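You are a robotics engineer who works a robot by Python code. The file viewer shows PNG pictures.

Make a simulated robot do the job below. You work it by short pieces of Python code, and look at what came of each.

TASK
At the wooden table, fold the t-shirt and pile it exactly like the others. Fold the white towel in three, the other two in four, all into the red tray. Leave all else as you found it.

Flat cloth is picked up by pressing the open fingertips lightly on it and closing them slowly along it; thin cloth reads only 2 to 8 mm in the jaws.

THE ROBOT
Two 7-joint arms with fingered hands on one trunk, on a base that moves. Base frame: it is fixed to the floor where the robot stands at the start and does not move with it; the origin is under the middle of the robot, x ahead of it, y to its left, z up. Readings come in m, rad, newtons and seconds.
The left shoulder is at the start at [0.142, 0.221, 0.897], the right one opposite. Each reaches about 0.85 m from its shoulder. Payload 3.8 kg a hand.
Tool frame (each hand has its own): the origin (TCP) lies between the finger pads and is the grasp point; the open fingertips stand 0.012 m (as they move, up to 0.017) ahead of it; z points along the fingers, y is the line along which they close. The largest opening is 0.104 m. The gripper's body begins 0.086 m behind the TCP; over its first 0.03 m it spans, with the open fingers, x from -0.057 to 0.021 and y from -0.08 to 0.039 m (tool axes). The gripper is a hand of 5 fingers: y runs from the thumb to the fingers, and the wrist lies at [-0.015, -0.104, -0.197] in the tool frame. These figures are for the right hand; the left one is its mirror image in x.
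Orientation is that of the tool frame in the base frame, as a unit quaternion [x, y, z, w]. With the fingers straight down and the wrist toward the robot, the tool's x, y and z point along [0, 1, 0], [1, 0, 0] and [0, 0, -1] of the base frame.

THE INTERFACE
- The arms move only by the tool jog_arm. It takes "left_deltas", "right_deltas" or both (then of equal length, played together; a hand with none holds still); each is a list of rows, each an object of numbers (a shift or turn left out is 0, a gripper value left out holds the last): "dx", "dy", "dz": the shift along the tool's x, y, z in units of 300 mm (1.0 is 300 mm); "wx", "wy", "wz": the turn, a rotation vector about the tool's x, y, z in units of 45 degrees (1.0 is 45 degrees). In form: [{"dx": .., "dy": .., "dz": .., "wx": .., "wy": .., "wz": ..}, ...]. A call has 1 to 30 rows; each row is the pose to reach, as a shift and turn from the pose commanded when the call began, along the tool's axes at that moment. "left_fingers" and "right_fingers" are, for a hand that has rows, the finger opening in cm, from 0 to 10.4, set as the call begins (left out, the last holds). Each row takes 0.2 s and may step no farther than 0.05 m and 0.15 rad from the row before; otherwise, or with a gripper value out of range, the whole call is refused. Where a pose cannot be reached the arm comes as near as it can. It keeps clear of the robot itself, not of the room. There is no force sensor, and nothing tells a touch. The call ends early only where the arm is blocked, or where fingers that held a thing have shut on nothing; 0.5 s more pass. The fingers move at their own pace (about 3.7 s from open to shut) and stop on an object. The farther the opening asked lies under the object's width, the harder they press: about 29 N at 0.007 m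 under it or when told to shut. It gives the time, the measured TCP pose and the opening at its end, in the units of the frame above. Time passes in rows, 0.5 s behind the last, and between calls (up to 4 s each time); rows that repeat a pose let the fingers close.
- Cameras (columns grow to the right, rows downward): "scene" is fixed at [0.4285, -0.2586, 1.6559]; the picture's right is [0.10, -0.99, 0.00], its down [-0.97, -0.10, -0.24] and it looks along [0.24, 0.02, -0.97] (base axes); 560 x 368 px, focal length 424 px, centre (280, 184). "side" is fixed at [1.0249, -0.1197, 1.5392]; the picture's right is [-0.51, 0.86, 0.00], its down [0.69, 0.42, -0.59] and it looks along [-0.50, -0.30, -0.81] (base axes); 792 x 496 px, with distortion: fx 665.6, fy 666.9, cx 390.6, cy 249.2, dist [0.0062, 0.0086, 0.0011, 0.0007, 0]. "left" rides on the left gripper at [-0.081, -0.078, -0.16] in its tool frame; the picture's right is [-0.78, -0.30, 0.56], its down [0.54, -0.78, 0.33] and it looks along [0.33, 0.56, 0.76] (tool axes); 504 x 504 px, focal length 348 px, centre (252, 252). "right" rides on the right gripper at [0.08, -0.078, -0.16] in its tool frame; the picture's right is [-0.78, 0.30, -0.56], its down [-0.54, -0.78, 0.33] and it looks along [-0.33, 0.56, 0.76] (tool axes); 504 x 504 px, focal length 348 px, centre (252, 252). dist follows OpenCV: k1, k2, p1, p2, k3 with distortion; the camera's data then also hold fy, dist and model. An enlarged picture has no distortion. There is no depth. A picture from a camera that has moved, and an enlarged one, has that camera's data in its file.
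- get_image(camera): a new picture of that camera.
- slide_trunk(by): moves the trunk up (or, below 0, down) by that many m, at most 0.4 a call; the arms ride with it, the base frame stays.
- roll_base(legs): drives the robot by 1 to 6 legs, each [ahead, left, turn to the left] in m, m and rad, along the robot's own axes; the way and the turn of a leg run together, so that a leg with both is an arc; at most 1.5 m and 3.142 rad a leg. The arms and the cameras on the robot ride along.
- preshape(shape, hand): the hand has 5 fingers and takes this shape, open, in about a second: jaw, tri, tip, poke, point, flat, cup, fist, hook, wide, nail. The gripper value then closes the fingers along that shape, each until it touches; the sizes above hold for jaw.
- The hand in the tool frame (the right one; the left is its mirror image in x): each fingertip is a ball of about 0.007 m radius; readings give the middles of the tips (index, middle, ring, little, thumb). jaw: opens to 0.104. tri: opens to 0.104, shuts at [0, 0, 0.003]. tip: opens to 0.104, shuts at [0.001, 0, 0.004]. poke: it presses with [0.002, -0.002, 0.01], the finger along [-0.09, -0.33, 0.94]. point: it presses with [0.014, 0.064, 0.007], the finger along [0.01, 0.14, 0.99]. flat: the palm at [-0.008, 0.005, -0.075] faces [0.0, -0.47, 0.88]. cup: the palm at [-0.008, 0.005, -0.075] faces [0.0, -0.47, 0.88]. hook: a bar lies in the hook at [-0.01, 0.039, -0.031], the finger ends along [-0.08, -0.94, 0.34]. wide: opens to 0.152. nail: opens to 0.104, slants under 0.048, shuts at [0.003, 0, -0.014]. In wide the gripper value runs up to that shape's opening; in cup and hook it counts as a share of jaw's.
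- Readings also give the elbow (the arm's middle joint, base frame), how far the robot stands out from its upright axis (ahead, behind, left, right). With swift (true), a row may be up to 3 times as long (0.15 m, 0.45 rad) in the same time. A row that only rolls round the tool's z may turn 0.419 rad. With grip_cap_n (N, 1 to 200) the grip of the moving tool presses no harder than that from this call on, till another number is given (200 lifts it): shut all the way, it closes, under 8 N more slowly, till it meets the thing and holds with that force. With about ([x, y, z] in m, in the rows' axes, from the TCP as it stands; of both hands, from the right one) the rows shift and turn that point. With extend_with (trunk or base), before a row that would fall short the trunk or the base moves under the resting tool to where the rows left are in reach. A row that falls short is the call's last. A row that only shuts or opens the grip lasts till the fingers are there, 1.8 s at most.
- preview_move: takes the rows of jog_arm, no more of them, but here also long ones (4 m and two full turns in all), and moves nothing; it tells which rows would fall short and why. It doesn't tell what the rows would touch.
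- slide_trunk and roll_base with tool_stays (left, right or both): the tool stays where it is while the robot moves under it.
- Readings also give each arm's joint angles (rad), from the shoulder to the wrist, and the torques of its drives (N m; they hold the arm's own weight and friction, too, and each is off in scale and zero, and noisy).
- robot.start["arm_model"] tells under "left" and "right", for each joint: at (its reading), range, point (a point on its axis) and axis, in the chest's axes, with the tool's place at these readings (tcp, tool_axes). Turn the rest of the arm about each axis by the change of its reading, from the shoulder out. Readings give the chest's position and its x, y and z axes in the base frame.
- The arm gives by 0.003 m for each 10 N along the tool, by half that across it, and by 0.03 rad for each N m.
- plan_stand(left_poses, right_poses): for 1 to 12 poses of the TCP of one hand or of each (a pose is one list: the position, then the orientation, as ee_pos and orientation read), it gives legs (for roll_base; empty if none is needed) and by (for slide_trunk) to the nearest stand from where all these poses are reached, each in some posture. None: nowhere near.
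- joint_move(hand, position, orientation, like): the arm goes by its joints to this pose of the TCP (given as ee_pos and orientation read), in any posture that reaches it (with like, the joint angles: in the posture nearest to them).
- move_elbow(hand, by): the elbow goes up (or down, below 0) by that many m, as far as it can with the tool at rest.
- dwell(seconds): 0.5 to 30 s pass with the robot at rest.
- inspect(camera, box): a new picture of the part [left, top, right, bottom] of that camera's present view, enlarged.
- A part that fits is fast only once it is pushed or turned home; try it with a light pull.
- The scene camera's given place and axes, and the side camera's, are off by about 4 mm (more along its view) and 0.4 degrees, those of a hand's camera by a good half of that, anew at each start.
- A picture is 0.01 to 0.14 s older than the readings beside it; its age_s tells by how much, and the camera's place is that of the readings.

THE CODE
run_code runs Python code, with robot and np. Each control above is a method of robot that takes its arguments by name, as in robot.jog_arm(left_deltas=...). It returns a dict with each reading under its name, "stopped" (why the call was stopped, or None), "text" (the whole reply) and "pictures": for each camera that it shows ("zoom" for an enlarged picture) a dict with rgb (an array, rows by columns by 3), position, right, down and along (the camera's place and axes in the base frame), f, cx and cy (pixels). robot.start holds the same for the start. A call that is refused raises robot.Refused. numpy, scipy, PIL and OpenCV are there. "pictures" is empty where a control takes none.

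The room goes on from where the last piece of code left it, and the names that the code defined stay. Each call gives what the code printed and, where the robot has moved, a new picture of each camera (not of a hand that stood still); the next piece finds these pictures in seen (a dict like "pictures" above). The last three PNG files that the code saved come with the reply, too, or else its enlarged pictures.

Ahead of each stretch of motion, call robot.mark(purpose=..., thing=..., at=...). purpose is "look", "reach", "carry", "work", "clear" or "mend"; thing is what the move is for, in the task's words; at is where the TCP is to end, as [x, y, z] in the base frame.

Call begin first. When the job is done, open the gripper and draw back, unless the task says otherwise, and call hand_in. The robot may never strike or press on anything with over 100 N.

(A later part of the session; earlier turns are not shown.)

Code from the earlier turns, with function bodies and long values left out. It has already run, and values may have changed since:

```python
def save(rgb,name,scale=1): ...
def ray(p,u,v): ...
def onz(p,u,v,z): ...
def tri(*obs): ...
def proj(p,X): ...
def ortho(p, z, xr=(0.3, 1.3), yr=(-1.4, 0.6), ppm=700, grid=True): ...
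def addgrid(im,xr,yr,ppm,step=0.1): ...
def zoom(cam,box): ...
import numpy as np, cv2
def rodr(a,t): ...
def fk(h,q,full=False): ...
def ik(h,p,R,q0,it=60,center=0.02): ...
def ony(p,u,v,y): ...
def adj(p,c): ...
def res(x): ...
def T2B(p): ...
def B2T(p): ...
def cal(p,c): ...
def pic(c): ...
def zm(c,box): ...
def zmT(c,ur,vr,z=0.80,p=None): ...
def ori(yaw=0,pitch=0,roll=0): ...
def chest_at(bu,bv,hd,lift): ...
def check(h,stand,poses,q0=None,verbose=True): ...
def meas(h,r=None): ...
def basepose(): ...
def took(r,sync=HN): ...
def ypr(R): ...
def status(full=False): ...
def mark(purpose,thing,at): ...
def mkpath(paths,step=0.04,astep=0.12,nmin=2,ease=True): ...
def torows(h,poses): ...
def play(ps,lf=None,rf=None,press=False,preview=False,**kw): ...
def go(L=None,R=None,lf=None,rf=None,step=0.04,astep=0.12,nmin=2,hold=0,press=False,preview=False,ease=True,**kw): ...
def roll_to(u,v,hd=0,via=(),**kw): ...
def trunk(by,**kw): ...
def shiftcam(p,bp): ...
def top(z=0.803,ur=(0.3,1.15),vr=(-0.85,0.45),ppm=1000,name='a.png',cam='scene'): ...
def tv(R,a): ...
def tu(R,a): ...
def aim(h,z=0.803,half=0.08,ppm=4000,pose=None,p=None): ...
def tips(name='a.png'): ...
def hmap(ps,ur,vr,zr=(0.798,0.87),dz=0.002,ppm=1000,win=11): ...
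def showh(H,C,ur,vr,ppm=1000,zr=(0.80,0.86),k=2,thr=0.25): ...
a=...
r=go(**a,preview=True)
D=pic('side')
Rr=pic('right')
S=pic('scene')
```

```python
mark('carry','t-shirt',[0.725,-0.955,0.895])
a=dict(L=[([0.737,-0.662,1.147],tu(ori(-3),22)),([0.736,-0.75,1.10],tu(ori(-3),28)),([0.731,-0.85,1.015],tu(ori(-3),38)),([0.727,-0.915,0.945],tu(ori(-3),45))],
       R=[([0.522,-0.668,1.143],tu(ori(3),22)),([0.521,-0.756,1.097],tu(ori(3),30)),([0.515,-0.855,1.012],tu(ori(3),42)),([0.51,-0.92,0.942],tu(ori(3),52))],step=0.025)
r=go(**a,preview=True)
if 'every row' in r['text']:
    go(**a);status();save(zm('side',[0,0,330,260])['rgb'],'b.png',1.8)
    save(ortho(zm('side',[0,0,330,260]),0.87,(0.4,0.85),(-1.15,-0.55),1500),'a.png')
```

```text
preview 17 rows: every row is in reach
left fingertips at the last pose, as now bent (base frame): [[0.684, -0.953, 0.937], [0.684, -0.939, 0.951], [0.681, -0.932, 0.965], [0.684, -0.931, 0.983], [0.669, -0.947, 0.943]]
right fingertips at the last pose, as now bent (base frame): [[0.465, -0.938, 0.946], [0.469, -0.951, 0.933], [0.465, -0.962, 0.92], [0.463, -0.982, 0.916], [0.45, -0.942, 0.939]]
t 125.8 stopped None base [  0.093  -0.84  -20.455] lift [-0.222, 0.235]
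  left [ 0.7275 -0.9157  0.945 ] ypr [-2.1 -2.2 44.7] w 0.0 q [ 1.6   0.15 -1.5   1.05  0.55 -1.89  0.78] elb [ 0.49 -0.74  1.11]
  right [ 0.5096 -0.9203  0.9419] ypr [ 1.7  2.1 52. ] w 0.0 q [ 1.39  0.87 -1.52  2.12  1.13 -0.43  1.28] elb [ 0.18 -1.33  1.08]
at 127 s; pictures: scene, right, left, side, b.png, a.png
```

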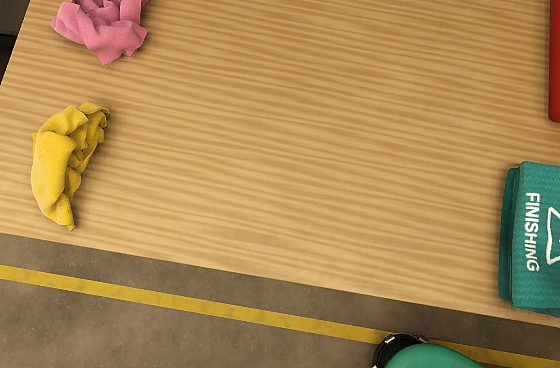

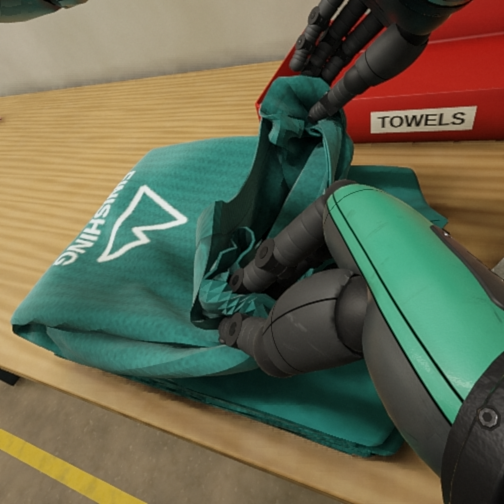

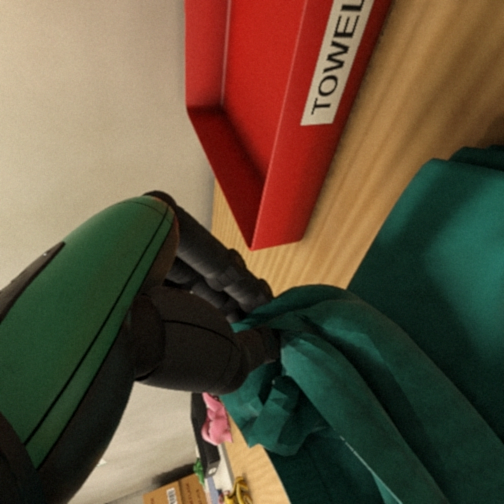

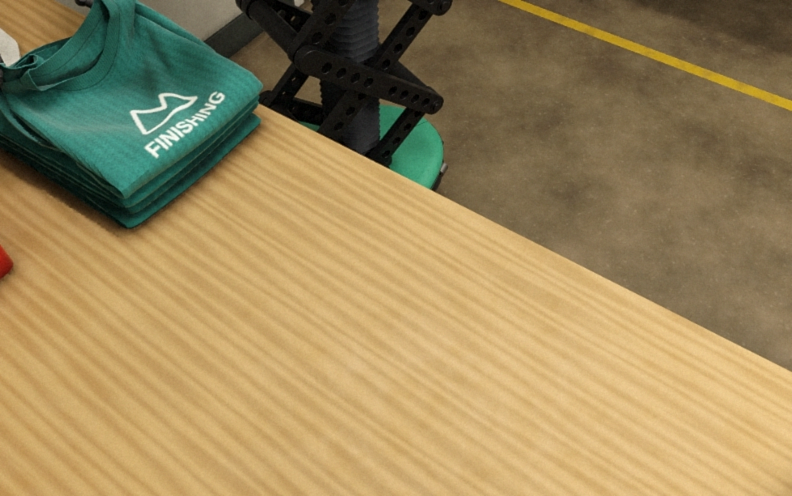

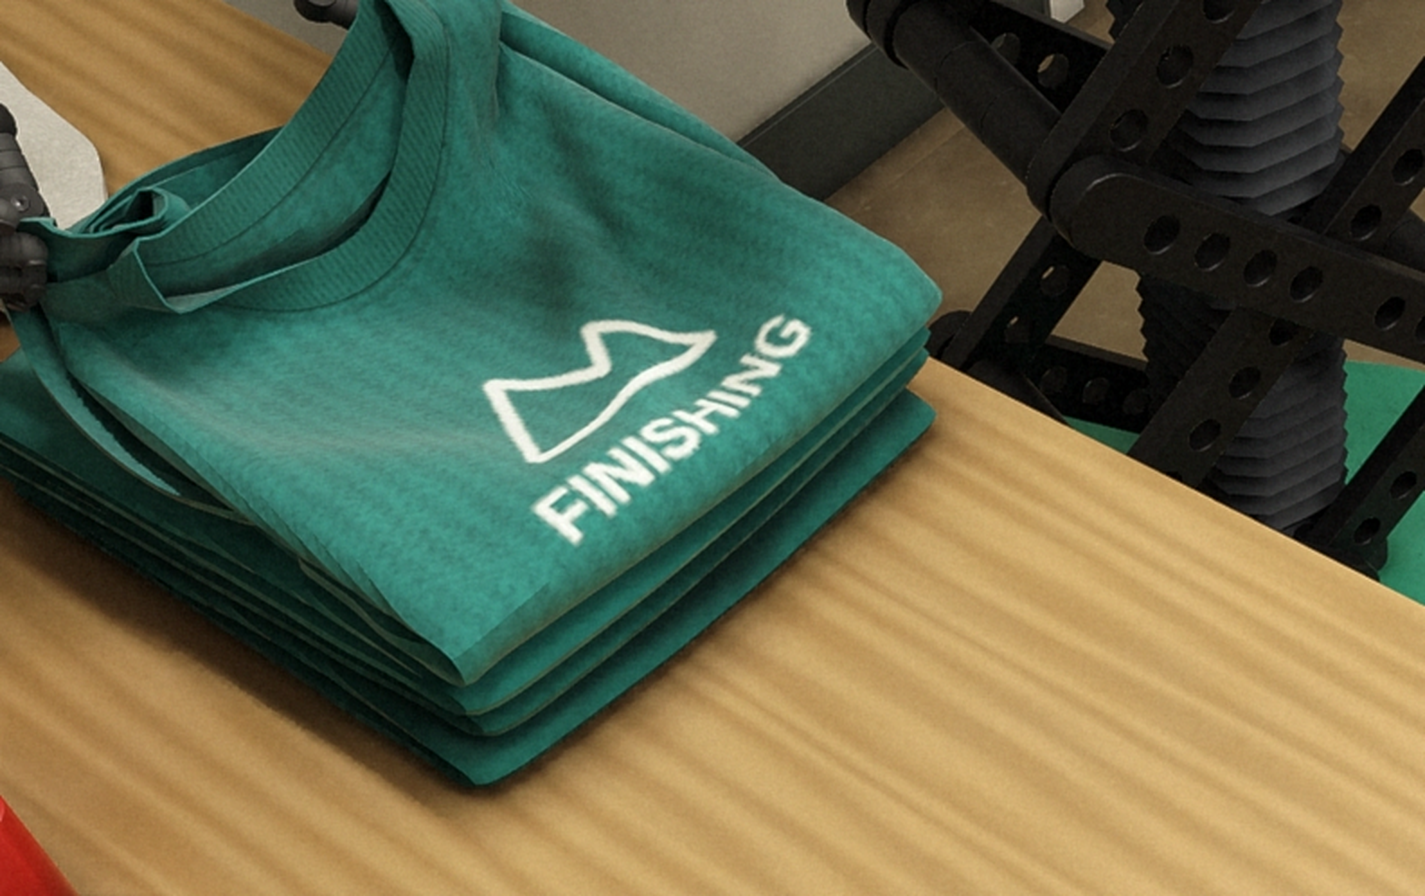

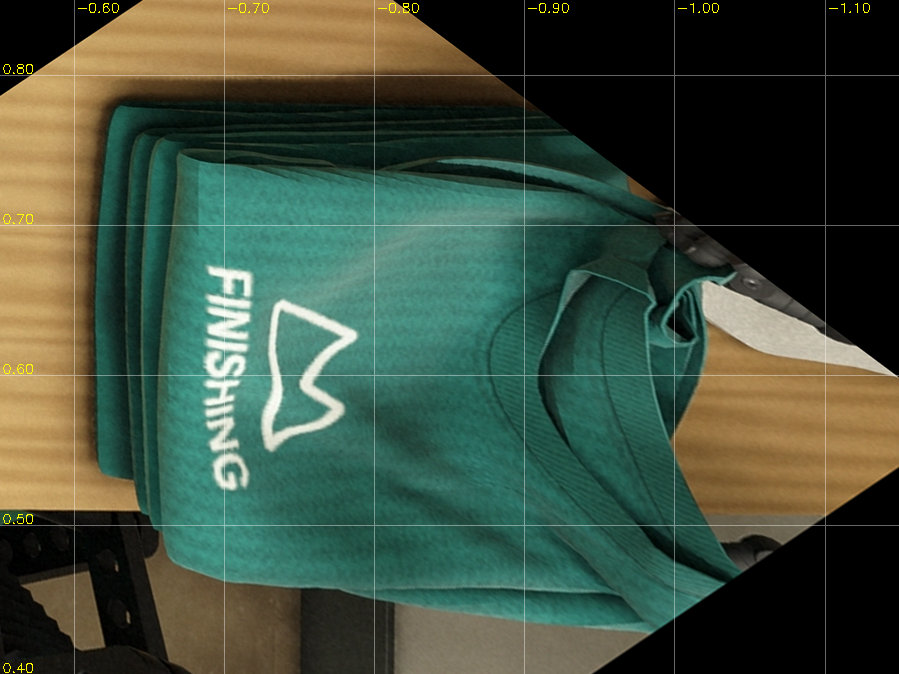

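```python
a=dict(L=[([0.731,-0.945,0.91],tu(ori(-3),48)),([0.734,-0.958,0.885],tu(ori(-3),50))],
       R=[([0.507,-0.948,0.91],tu(ori(3),56)),([0.504,-0.958,0.889],tu(ori(3),58))],step=0.015)
r=go(**a,preview=True)
if 'every row' in r['text']:
    go(**a);status();save(zm('side',[0,0,330,260])['rgb'],'b.png',1.8)
    save(ortho(zm('side',[0,0,330,260]),0.87,(0.4,0.85),(-1.15,-0.55),1500),'a.png')
```

```text
preview 7 rows: every row is in reach
left fingertips at the last pose, as now bent (base frame): [[0.688, -0.994, 0.877], [0.689, -0.982, 0.891], [0.686, -0.976, 0.906], [0.689, -0.976, 0.925], [0.674, -0.989, 0.883]]
right fingertips at the last pose, as now bent (base frame): [[0.458, -0.976, 0.893], [0.463, -0.987, 0.879], [0.458, -0.997, 0.865], [0.457, -1.016, 0.859], [0.443, -0.979, 0.887]]
t 128.6 stopped None base [  0.093  -0.84  -20.455] lift [-0.222, 0.235]
  left [ 0.7333 -0.9567  0.8861] ypr [-1.9 -2.3 50.2] w 0.0 q [ 1.51 -0.25 -1.58  0.39  0.48 -1.66  0.69] elb [ 0.43 -0.84  1.09]
  right [ 0.5049 -0.9594  0.891 ] ypr [ 1.4  3.  57.9] w 0.0 q [ 1.33  0.95 -1.65  2.01  1.71 -0.18  0.63] elb [ 0.15 -1.33  1.07]
at 130 s; pictures: scene, right, left, side, b.png, a.png
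```

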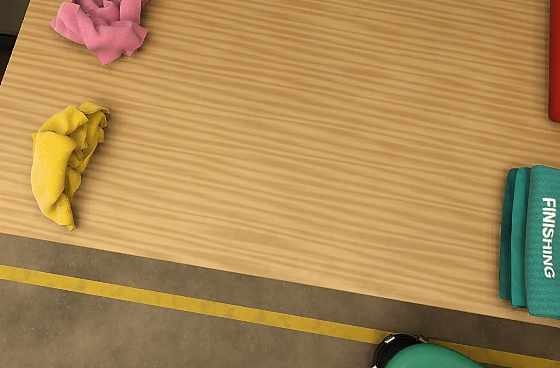

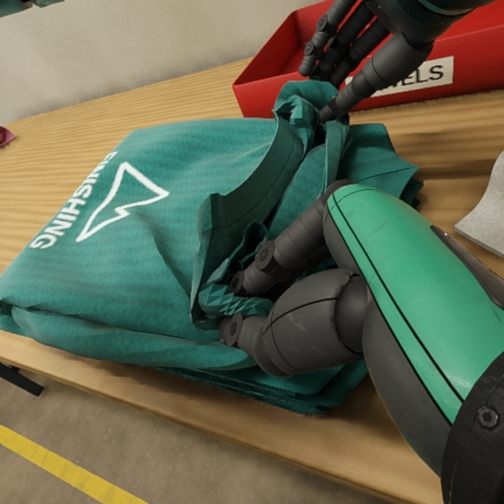

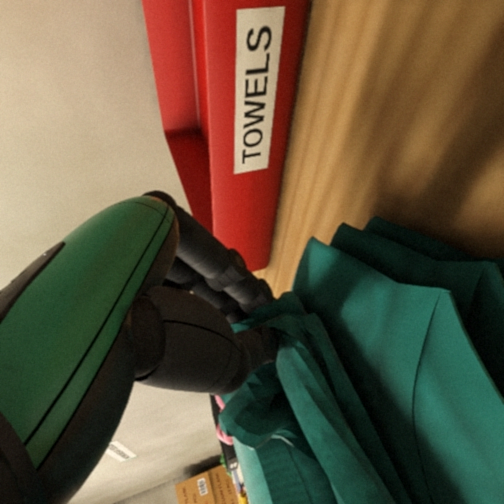

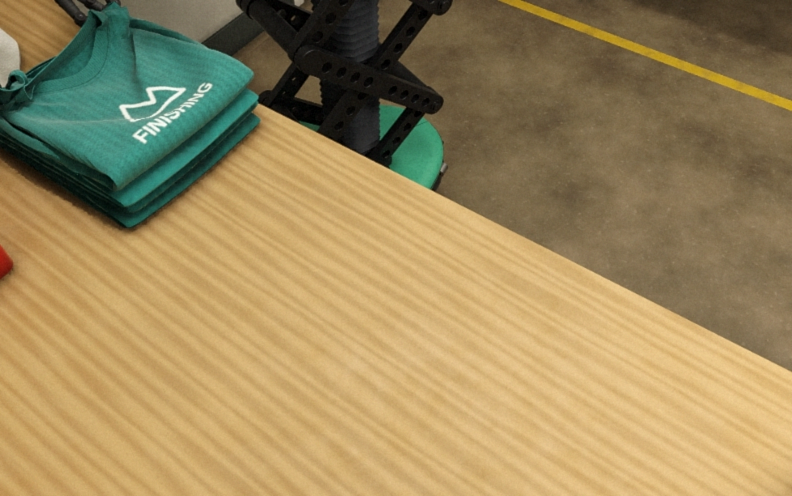

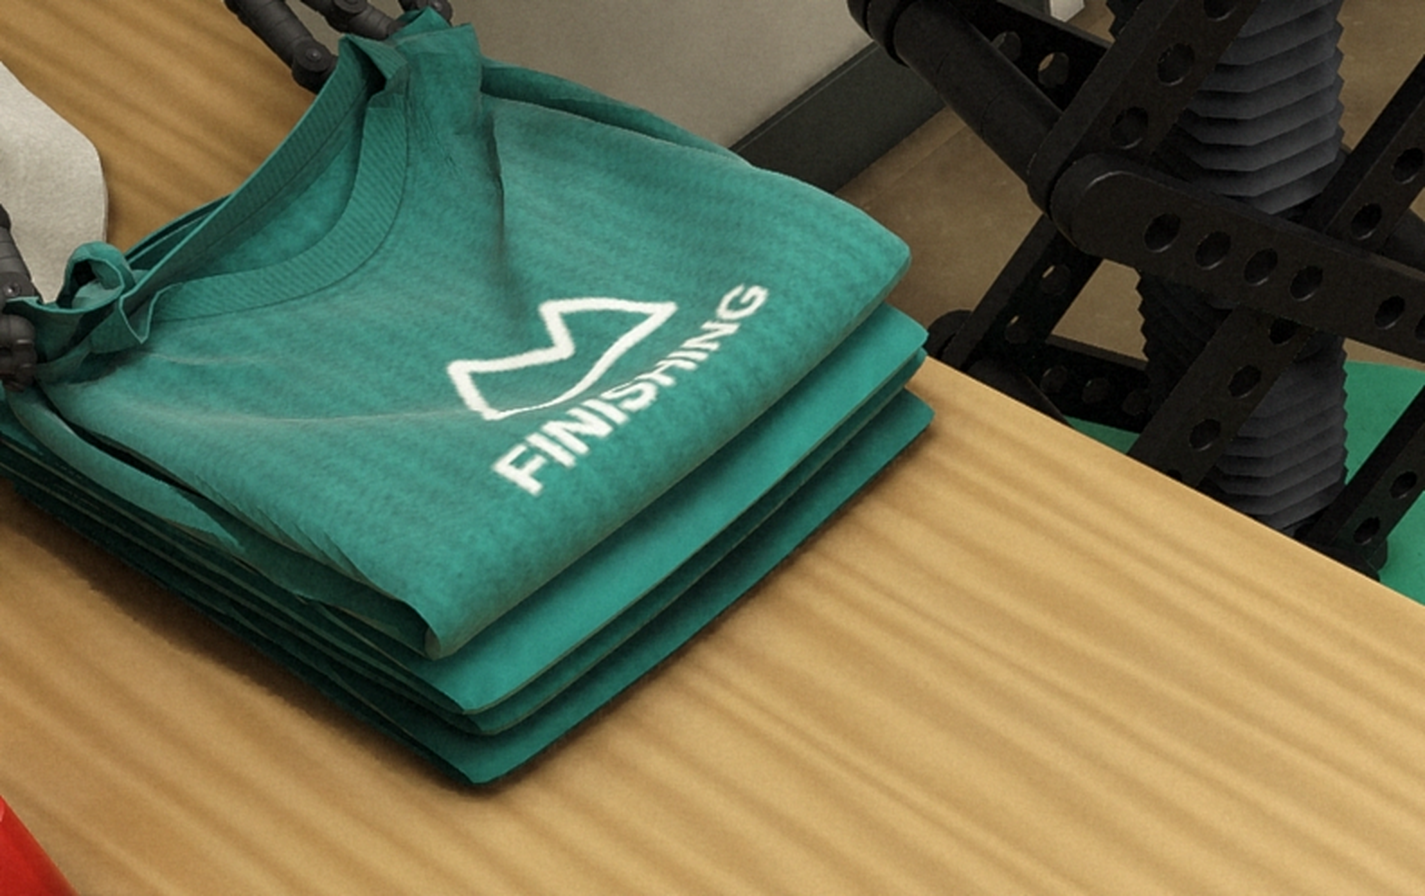

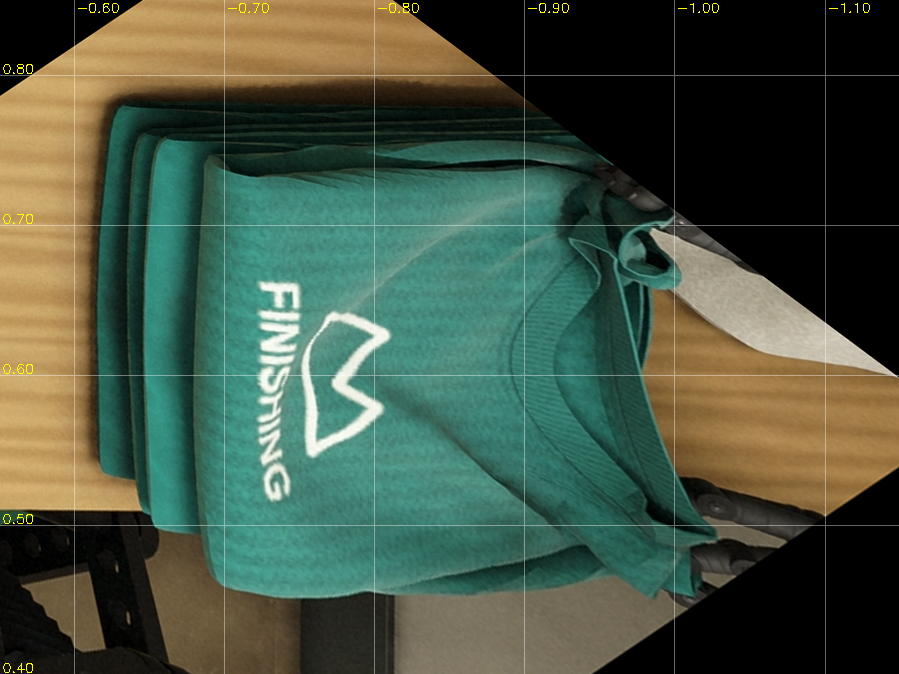

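```python
mark('clear','t-shirt',[0.72,-0.95,0.95])
go(L=[([0.738,-0.953,0.886],tu(ori(-3),47))],R=[([0.497,-0.96,0.89],tu(ori(3),58))],lf=3.0,rf=3.0,nmin=5,ease=False)
status()
save(zm('side',[0,0,250,200])['rgb'],'a.png',1.8)
go(L=[([0.74,-0.958,0.915],tu(ori(-3),35)),([0.725,-0.93,0.965],tu(ori(-3),10))],R=[([0.495,-0.975,0.915],tu(ori(3),45)),([0.53,-0.95,0.97],tu(ori(10),10))],astep=0.14);status()
save(zm('side',[0,0,330,260])['rgb'],'b.png',1.8)
```

```text
t 131.7 stopped None base [  0.093  -0.84  -20.455] lift [-0.222, 0.235]
  left [ 0.7388 -0.9525  0.8841] ypr [-2.1 -1.9 47.3] w 0.0231 q [ 1.51 -0.16 -1.56  0.54  0.49 -1.68  0.74] elb [ 0.45 -0.82  1.09]
  right [ 0.498  -0.96    0.8907] ypr [ 1.8  3.1 57.7] w 0.0309 q [ 1.33  0.97 -1.65  2.03  1.7  -0.18  0.63] elb [ 0.15 -1.34  1.07]
t 134.7 stopped None base [  0.093  -0.84  -20.455] lift [-0.222, 0.235]
  left [ 0.726  -0.93    0.9652] ypr [-3.1 -0.8  9.8] w 0.0298 q [ 1.51  0.47 -1.22  1.46  0.7  -1.68  1.06] elb [ 0.51 -0.64  1.1 ]
  right [ 0.5297 -0.949   0.9674] ypr [ 9.7  1.1 10.2] w 0.0304 q [ 1.88  0.62 -1.68  2.05  1.18 -0.99  1.13] elb [ 0.25 -1.29  1.18]
at 135 s; pictures: scene, right, left, side, a.png, b.png
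```

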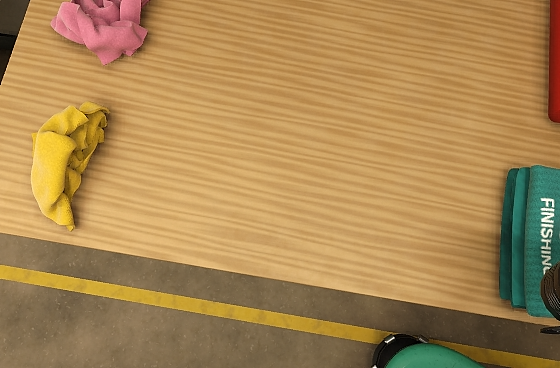

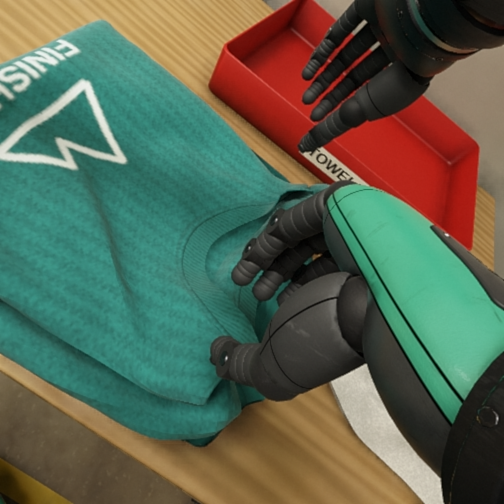

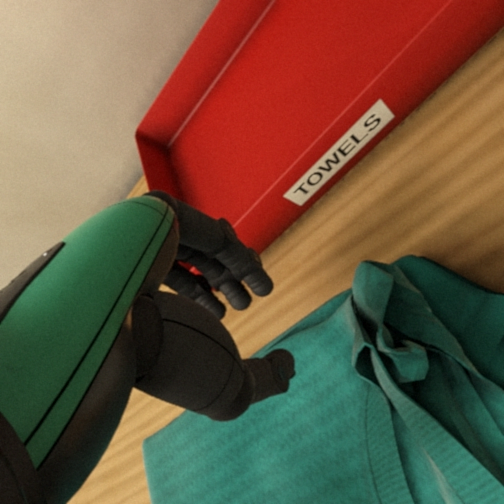

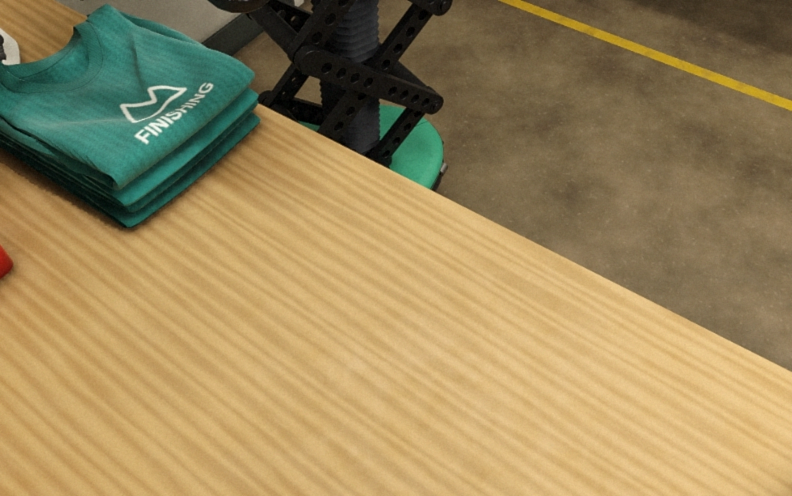

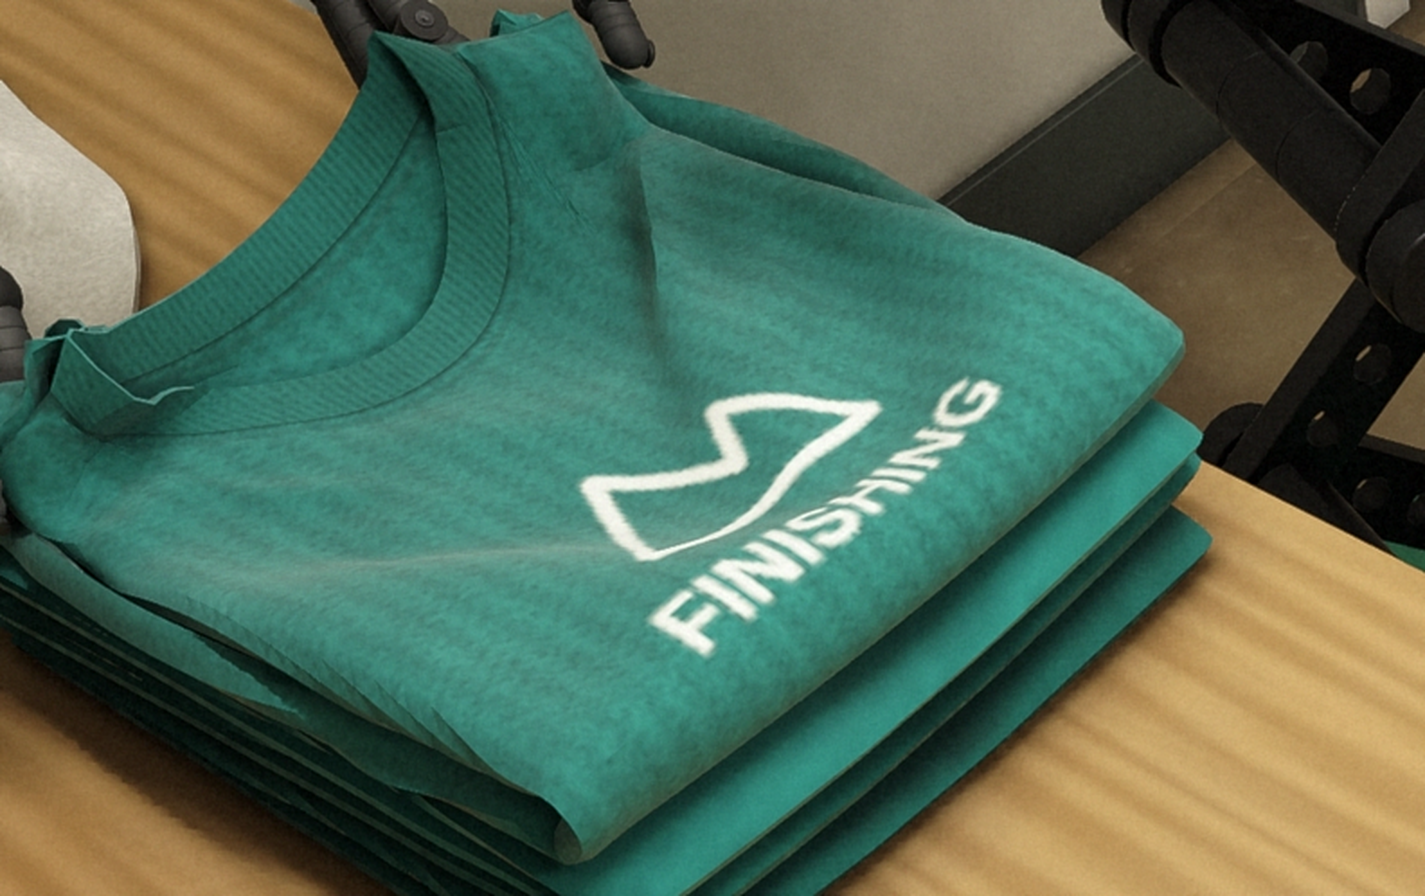

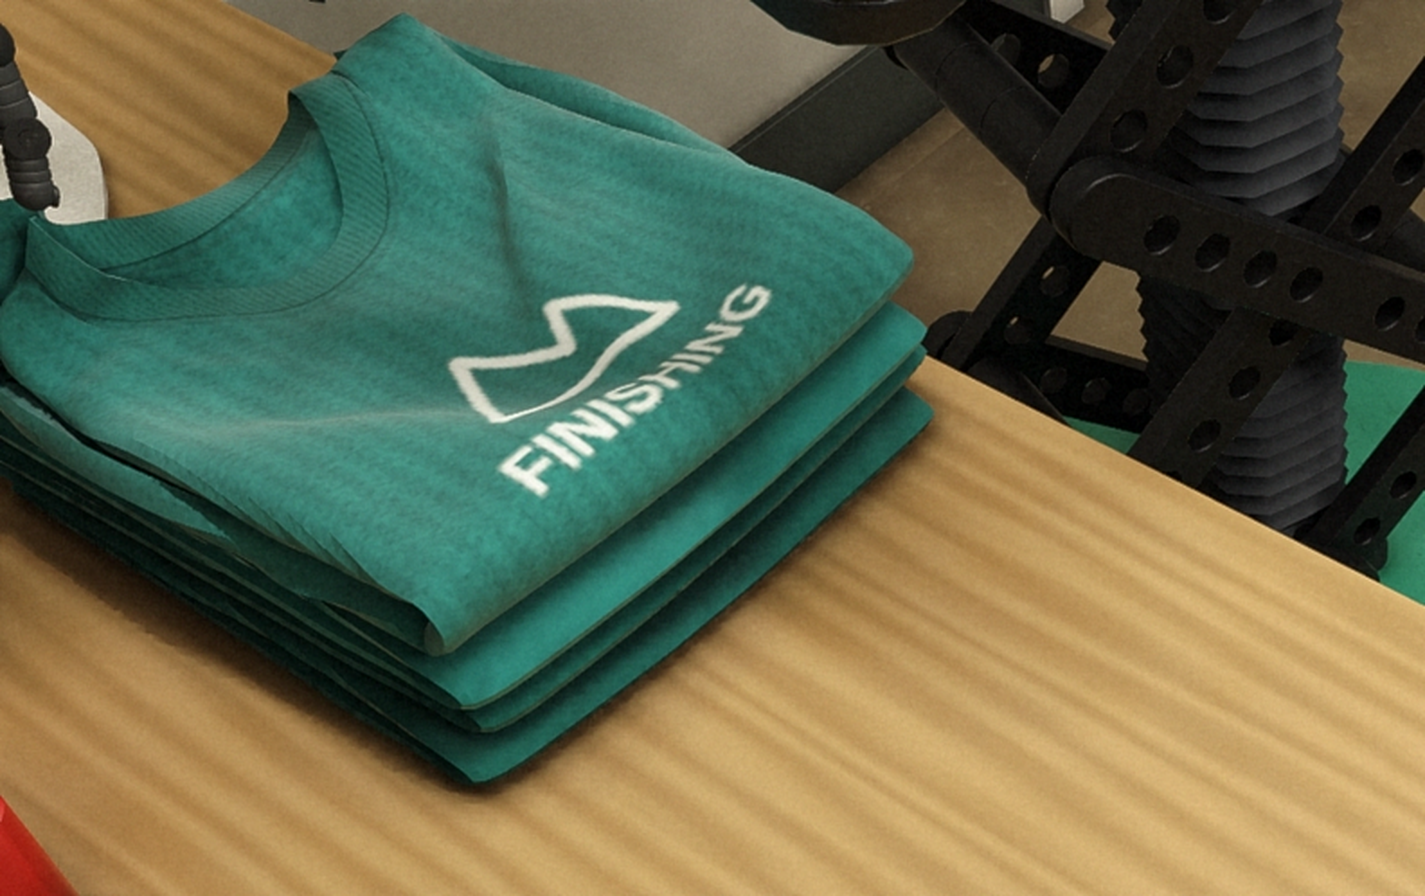

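```python
ur,vr=(0.43,0.80),(-1.06,-0.63)
A=zm('side',[0,0,290,240]);B=zm('right',[0,0,400,460]);Cc=zm('left',[130,200,504,504])
H,C=hmap([A,B],ur,vr,zr=(0.84,0.93));
save(np.hstack([showh(H,C,ur,vr,zr=(0.84,0.93)),addgrid(ortho(B,0.875,ur,vr,2000,False),ur,vr,2000,0.05)]),'a.png')
save(np.hstack([addgrid(ortho(A,0.875,ur,vr,2000,False),ur,vr,2000,0.05),addgrid(ortho(Cc,0.885,ur,vr,2000,False),ur,vr,2000,0.05)]),'b.png')
save(zm('left',[280,220,504,480])['rgb'],'c.png',2)
```

```text
at 135 s; pictures: a.png, b.png, c.png
```

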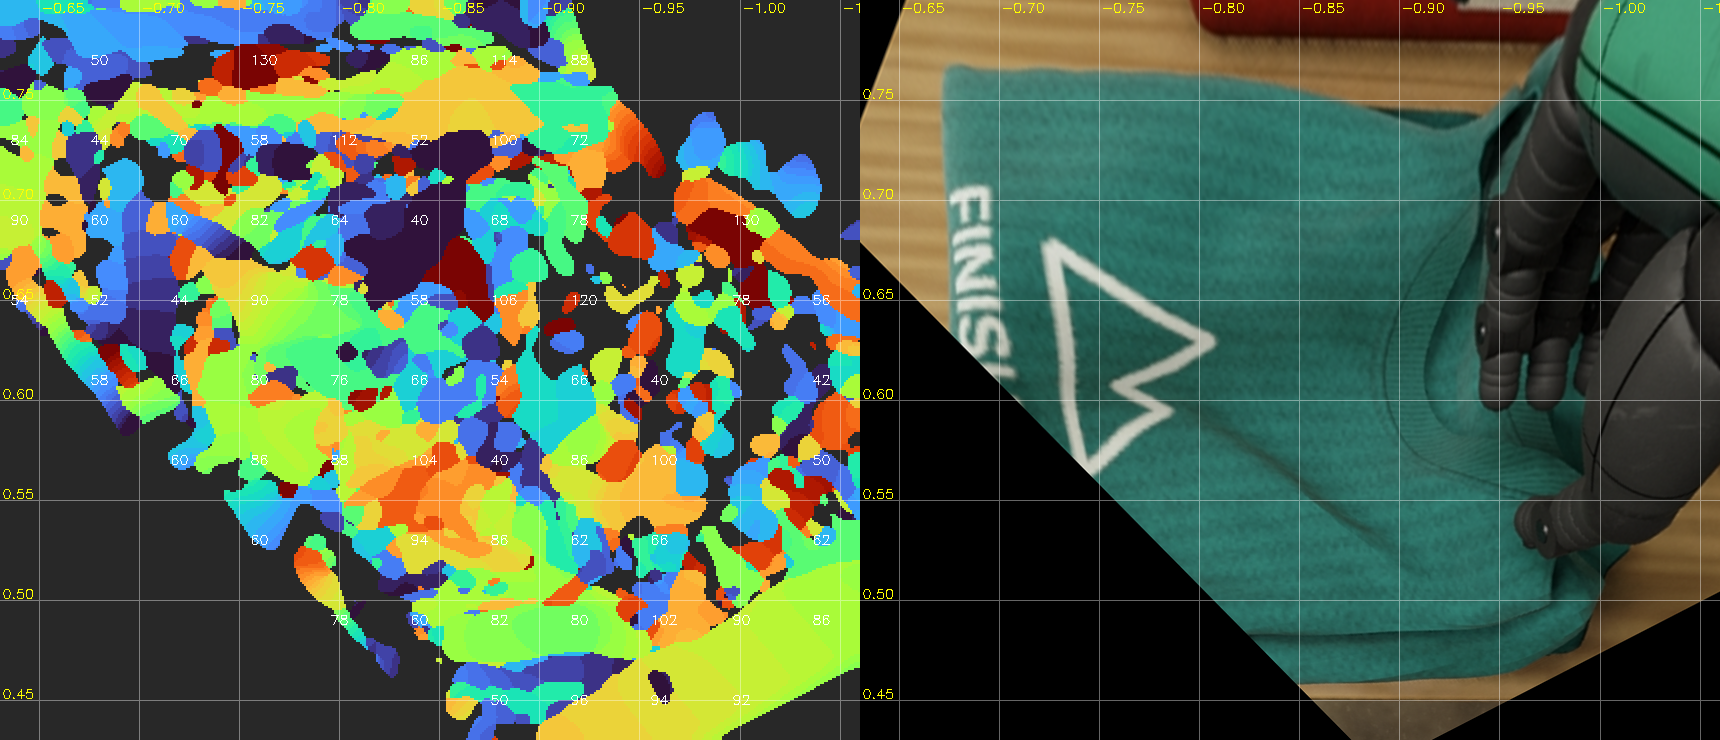

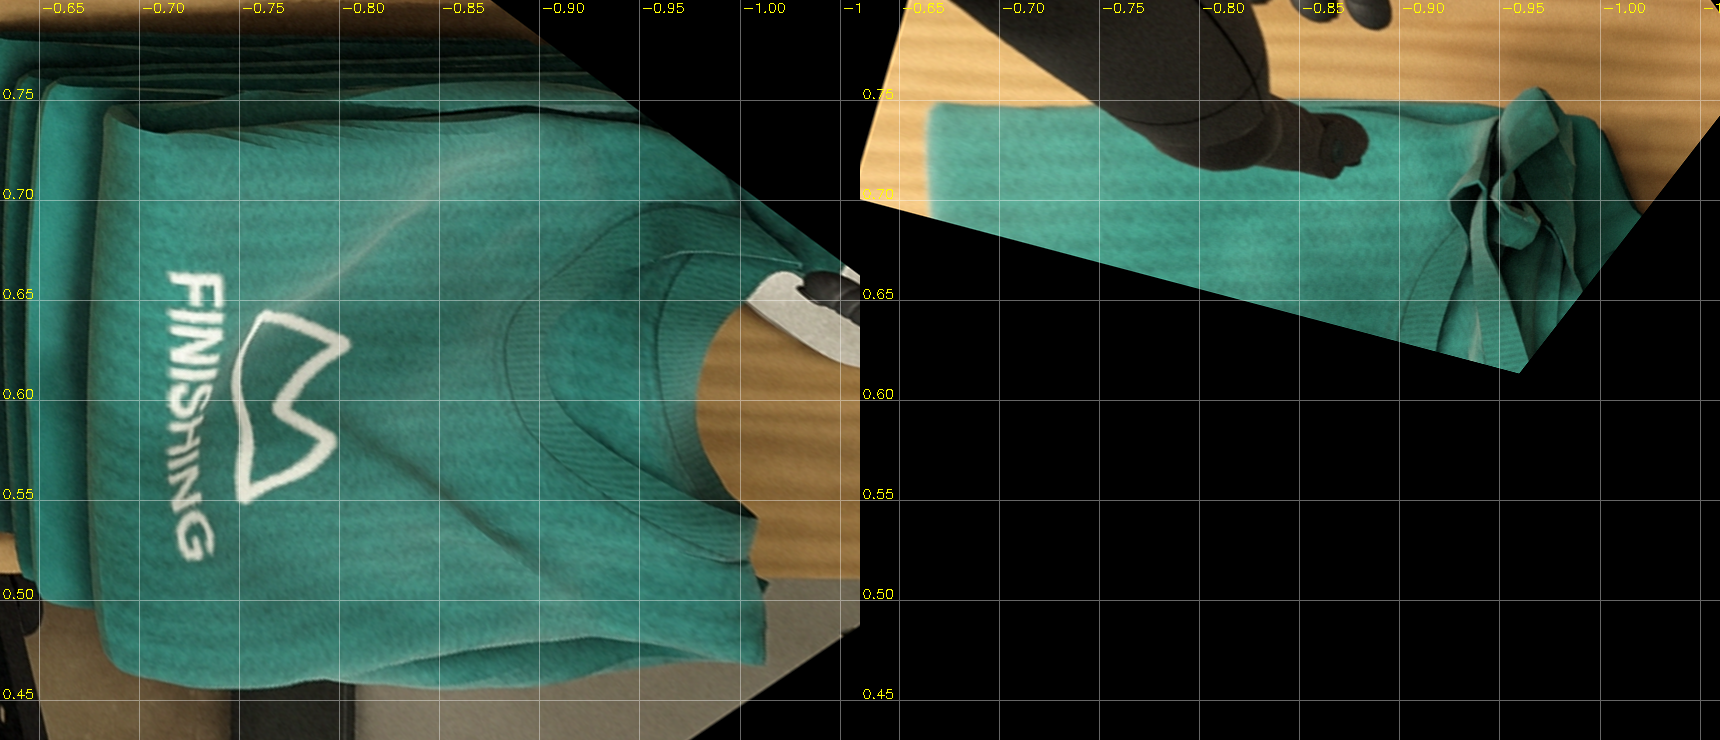

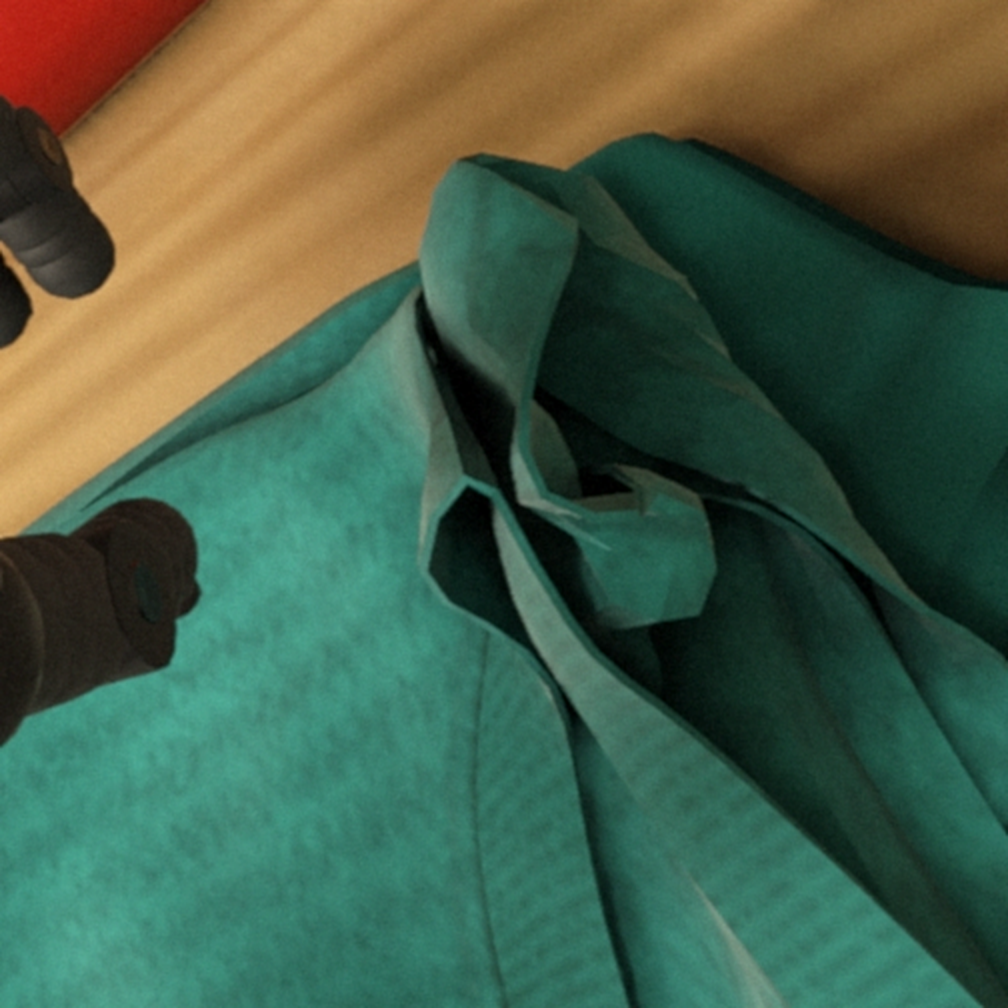

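```python
mark('work','t-shirt',[0.69,-1.0,0.885])
a=dict(L=[([0.70,-0.895,0.95],ori(-45)),([0.685,-0.895,0.903],ori(-70))],R=[([0.53,-0.925,0.955],ori(45)),([0.525,-0.915,0.92],ori(65))],lf=0.5,rf=0.5,astep=0.14)
r=go(**a,preview=True)
if 'every row' in r['text']:
    go(**a)
    go(L=[([0.688,-0.95,0.898],ori(-70)),([0.693,-0.992,0.882],ori(-70))],R=[([0.523,-0.955,0.902],ori(65)),([0.52,-0.992,0.882],ori(65))],step=0.012);status()
    save(zm('side',[0,0,330,260])['rgb'],'b.png',1.8)
```

```text
preview 10 rows: every row is in reach
left fingertips at the last pose, as now bent (base frame): [[0.638, -0.953, 0.899], [0.654, -0.948, 0.899], [0.669, -0.943, 0.903], [0.685, -0.941, 0.915], [0.63, -0.908, 0.9]]
right fingertips at the last pose, as now bent (base frame): [[0.481, -0.919, 0.916], [0.496, -0.927, 0.916], [0.511, -0.933, 0.92], [0.525, -0.939, 0.933], [0.465, -0.962, 0.917]]
t 140.7 stopped None base [  0.093  -0.84  -20.455] lift [-0.222, 0.235]
  left [ 0.6931 -0.9907  0.8846] ypr [-70.   -0.1  -0.2] w 0.0042 q [ 1.32  0.55 -1.15  1.36  1.3  -1.06 -0.17] elb [ 0.49 -0.61  1.05]
  right [ 0.5205 -0.9903  0.8834] ypr [65.3  0.1 -0.2] w 0.0065 q [ 1.64  0.68 -1.66  1.8   1.76 -0.86 -0.49] elb [ 0.24 -1.3   1.12]
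at 141 s; pictures: scene, right, left, side, b.png
```

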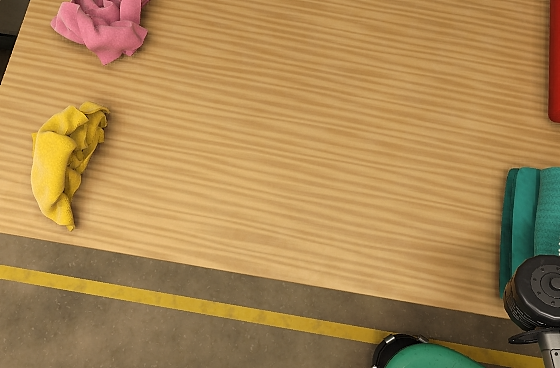

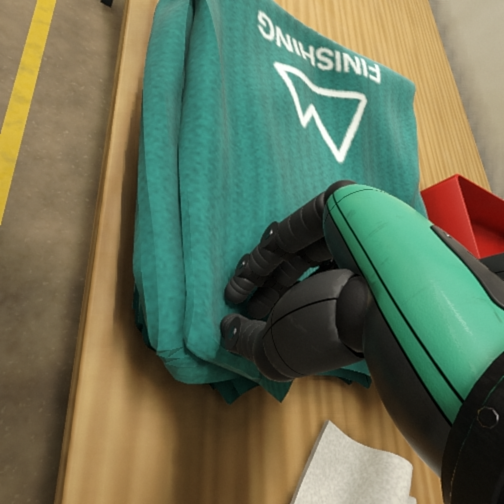

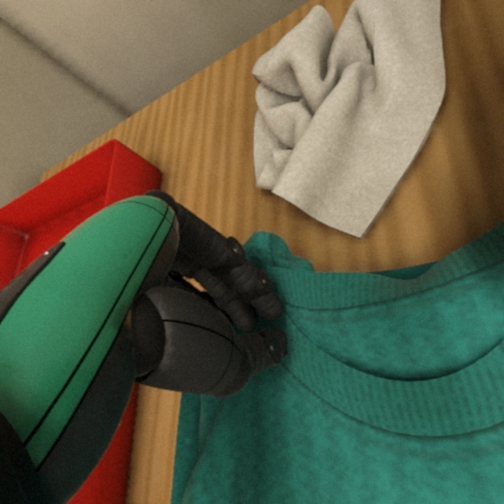

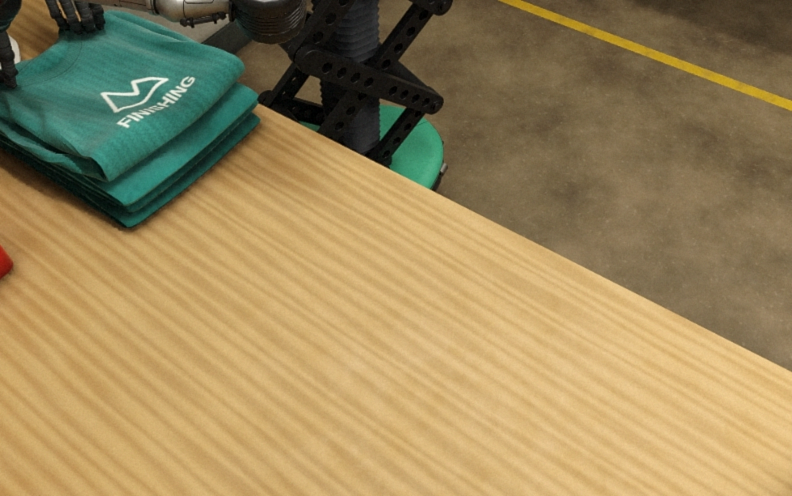

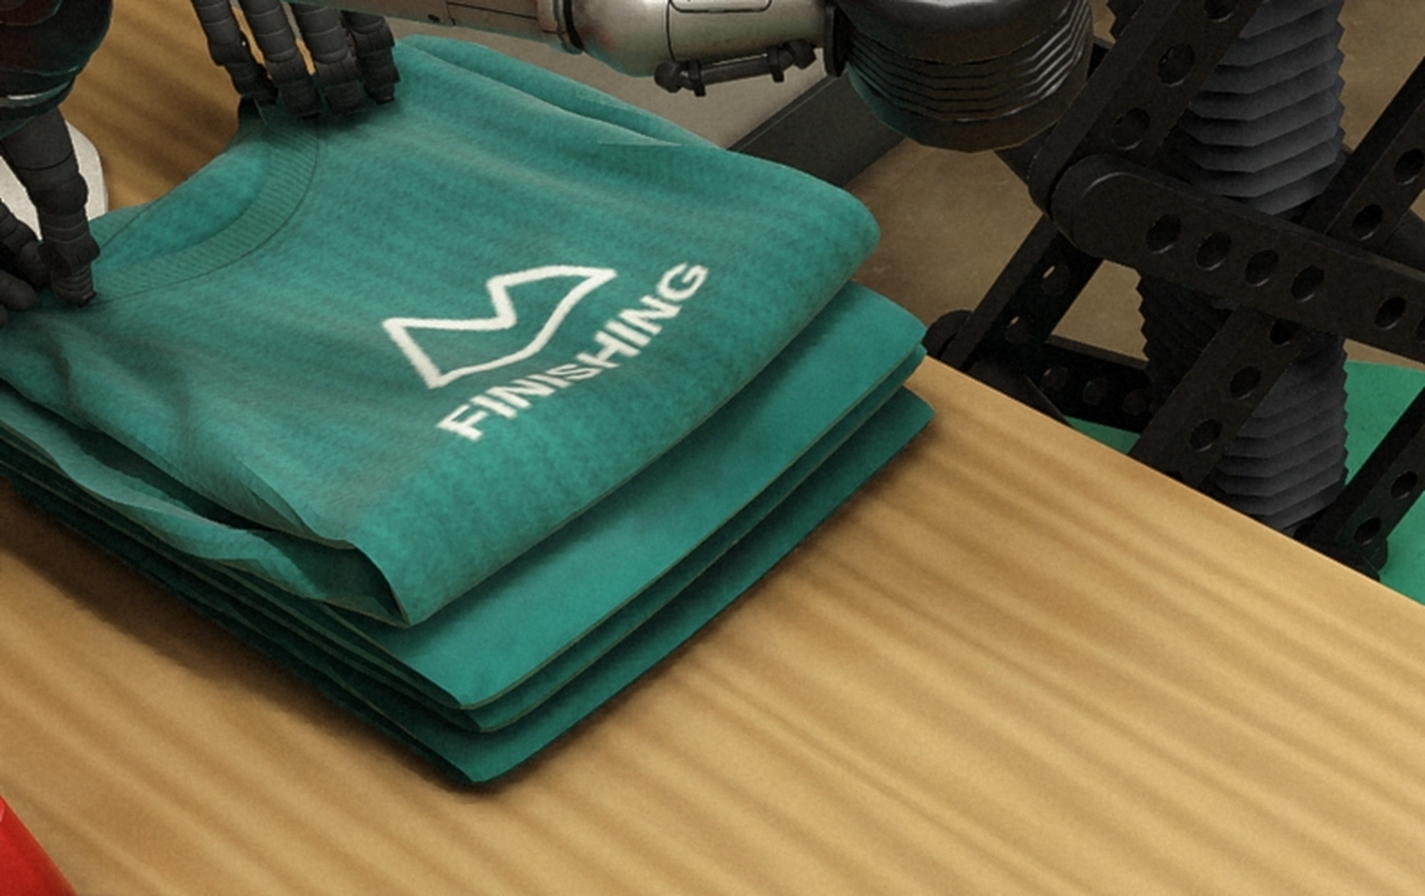

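```python
mark('reach','t-shirt',[0.69,-0.74,0.94])
a=dict(L=[([0.693,-0.985,0.915],ori(-68)),([0.685,-0.90,0.95],ori(-45)),([0.68,-0.76,0.95],ori(-15))],R=[([0.52,-0.985,0.915],ori(62)),([0.522,-0.90,0.95],ori(45)),([0.525,-0.76,0.95],ori(20))],lf=6,rf=6,astep=0.14)
r=go(**a,preview=True)
if 'every row' in r['text']:
    go(**a);status()
    save(zm('side',[0,0,330,260])['rgb'],'b.png',1.8)
```

```text
preview 9 rows: every row is in reach
left fingertips at the last pose, as now bent (base frame): [[0.645, -0.803, 0.944], [0.652, -0.787, 0.944], [0.658, -0.772, 0.948], [0.665, -0.759, 0.96], [0.629, -0.791, 0.944]]
right fingertips at the last pose, as now bent (base frame): [[0.493, -0.78, 0.946], [0.498, -0.796, 0.945], [0.502, -0.811, 0.949], [0.509, -0.825, 0.962], [0.475, -0.791, 0.946]]
t 143.2 stopped None base [  0.093  -0.84  -20.455] lift [-0.222, 0.235]
  left [ 0.6795 -0.7601  0.9471] ypr [-15.3   0.1  -0.2] w 0.0594 q [ 1.26  1.24 -1.06  2.05  0.98 -1.27  0.9 ] elb [ 0.41 -0.44  1.1 ]
  right [ 0.5258 -0.7618  0.9494] ypr [20.1 -0.3  0.4] w 0.0611 q [ 1.87 -0.03 -1.67  1.72  1.11 -1.15  1.2 ] elb [ 0.35 -1.13  1.19]
at 143 s; pictures: scene, right, left, side, b.png
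```

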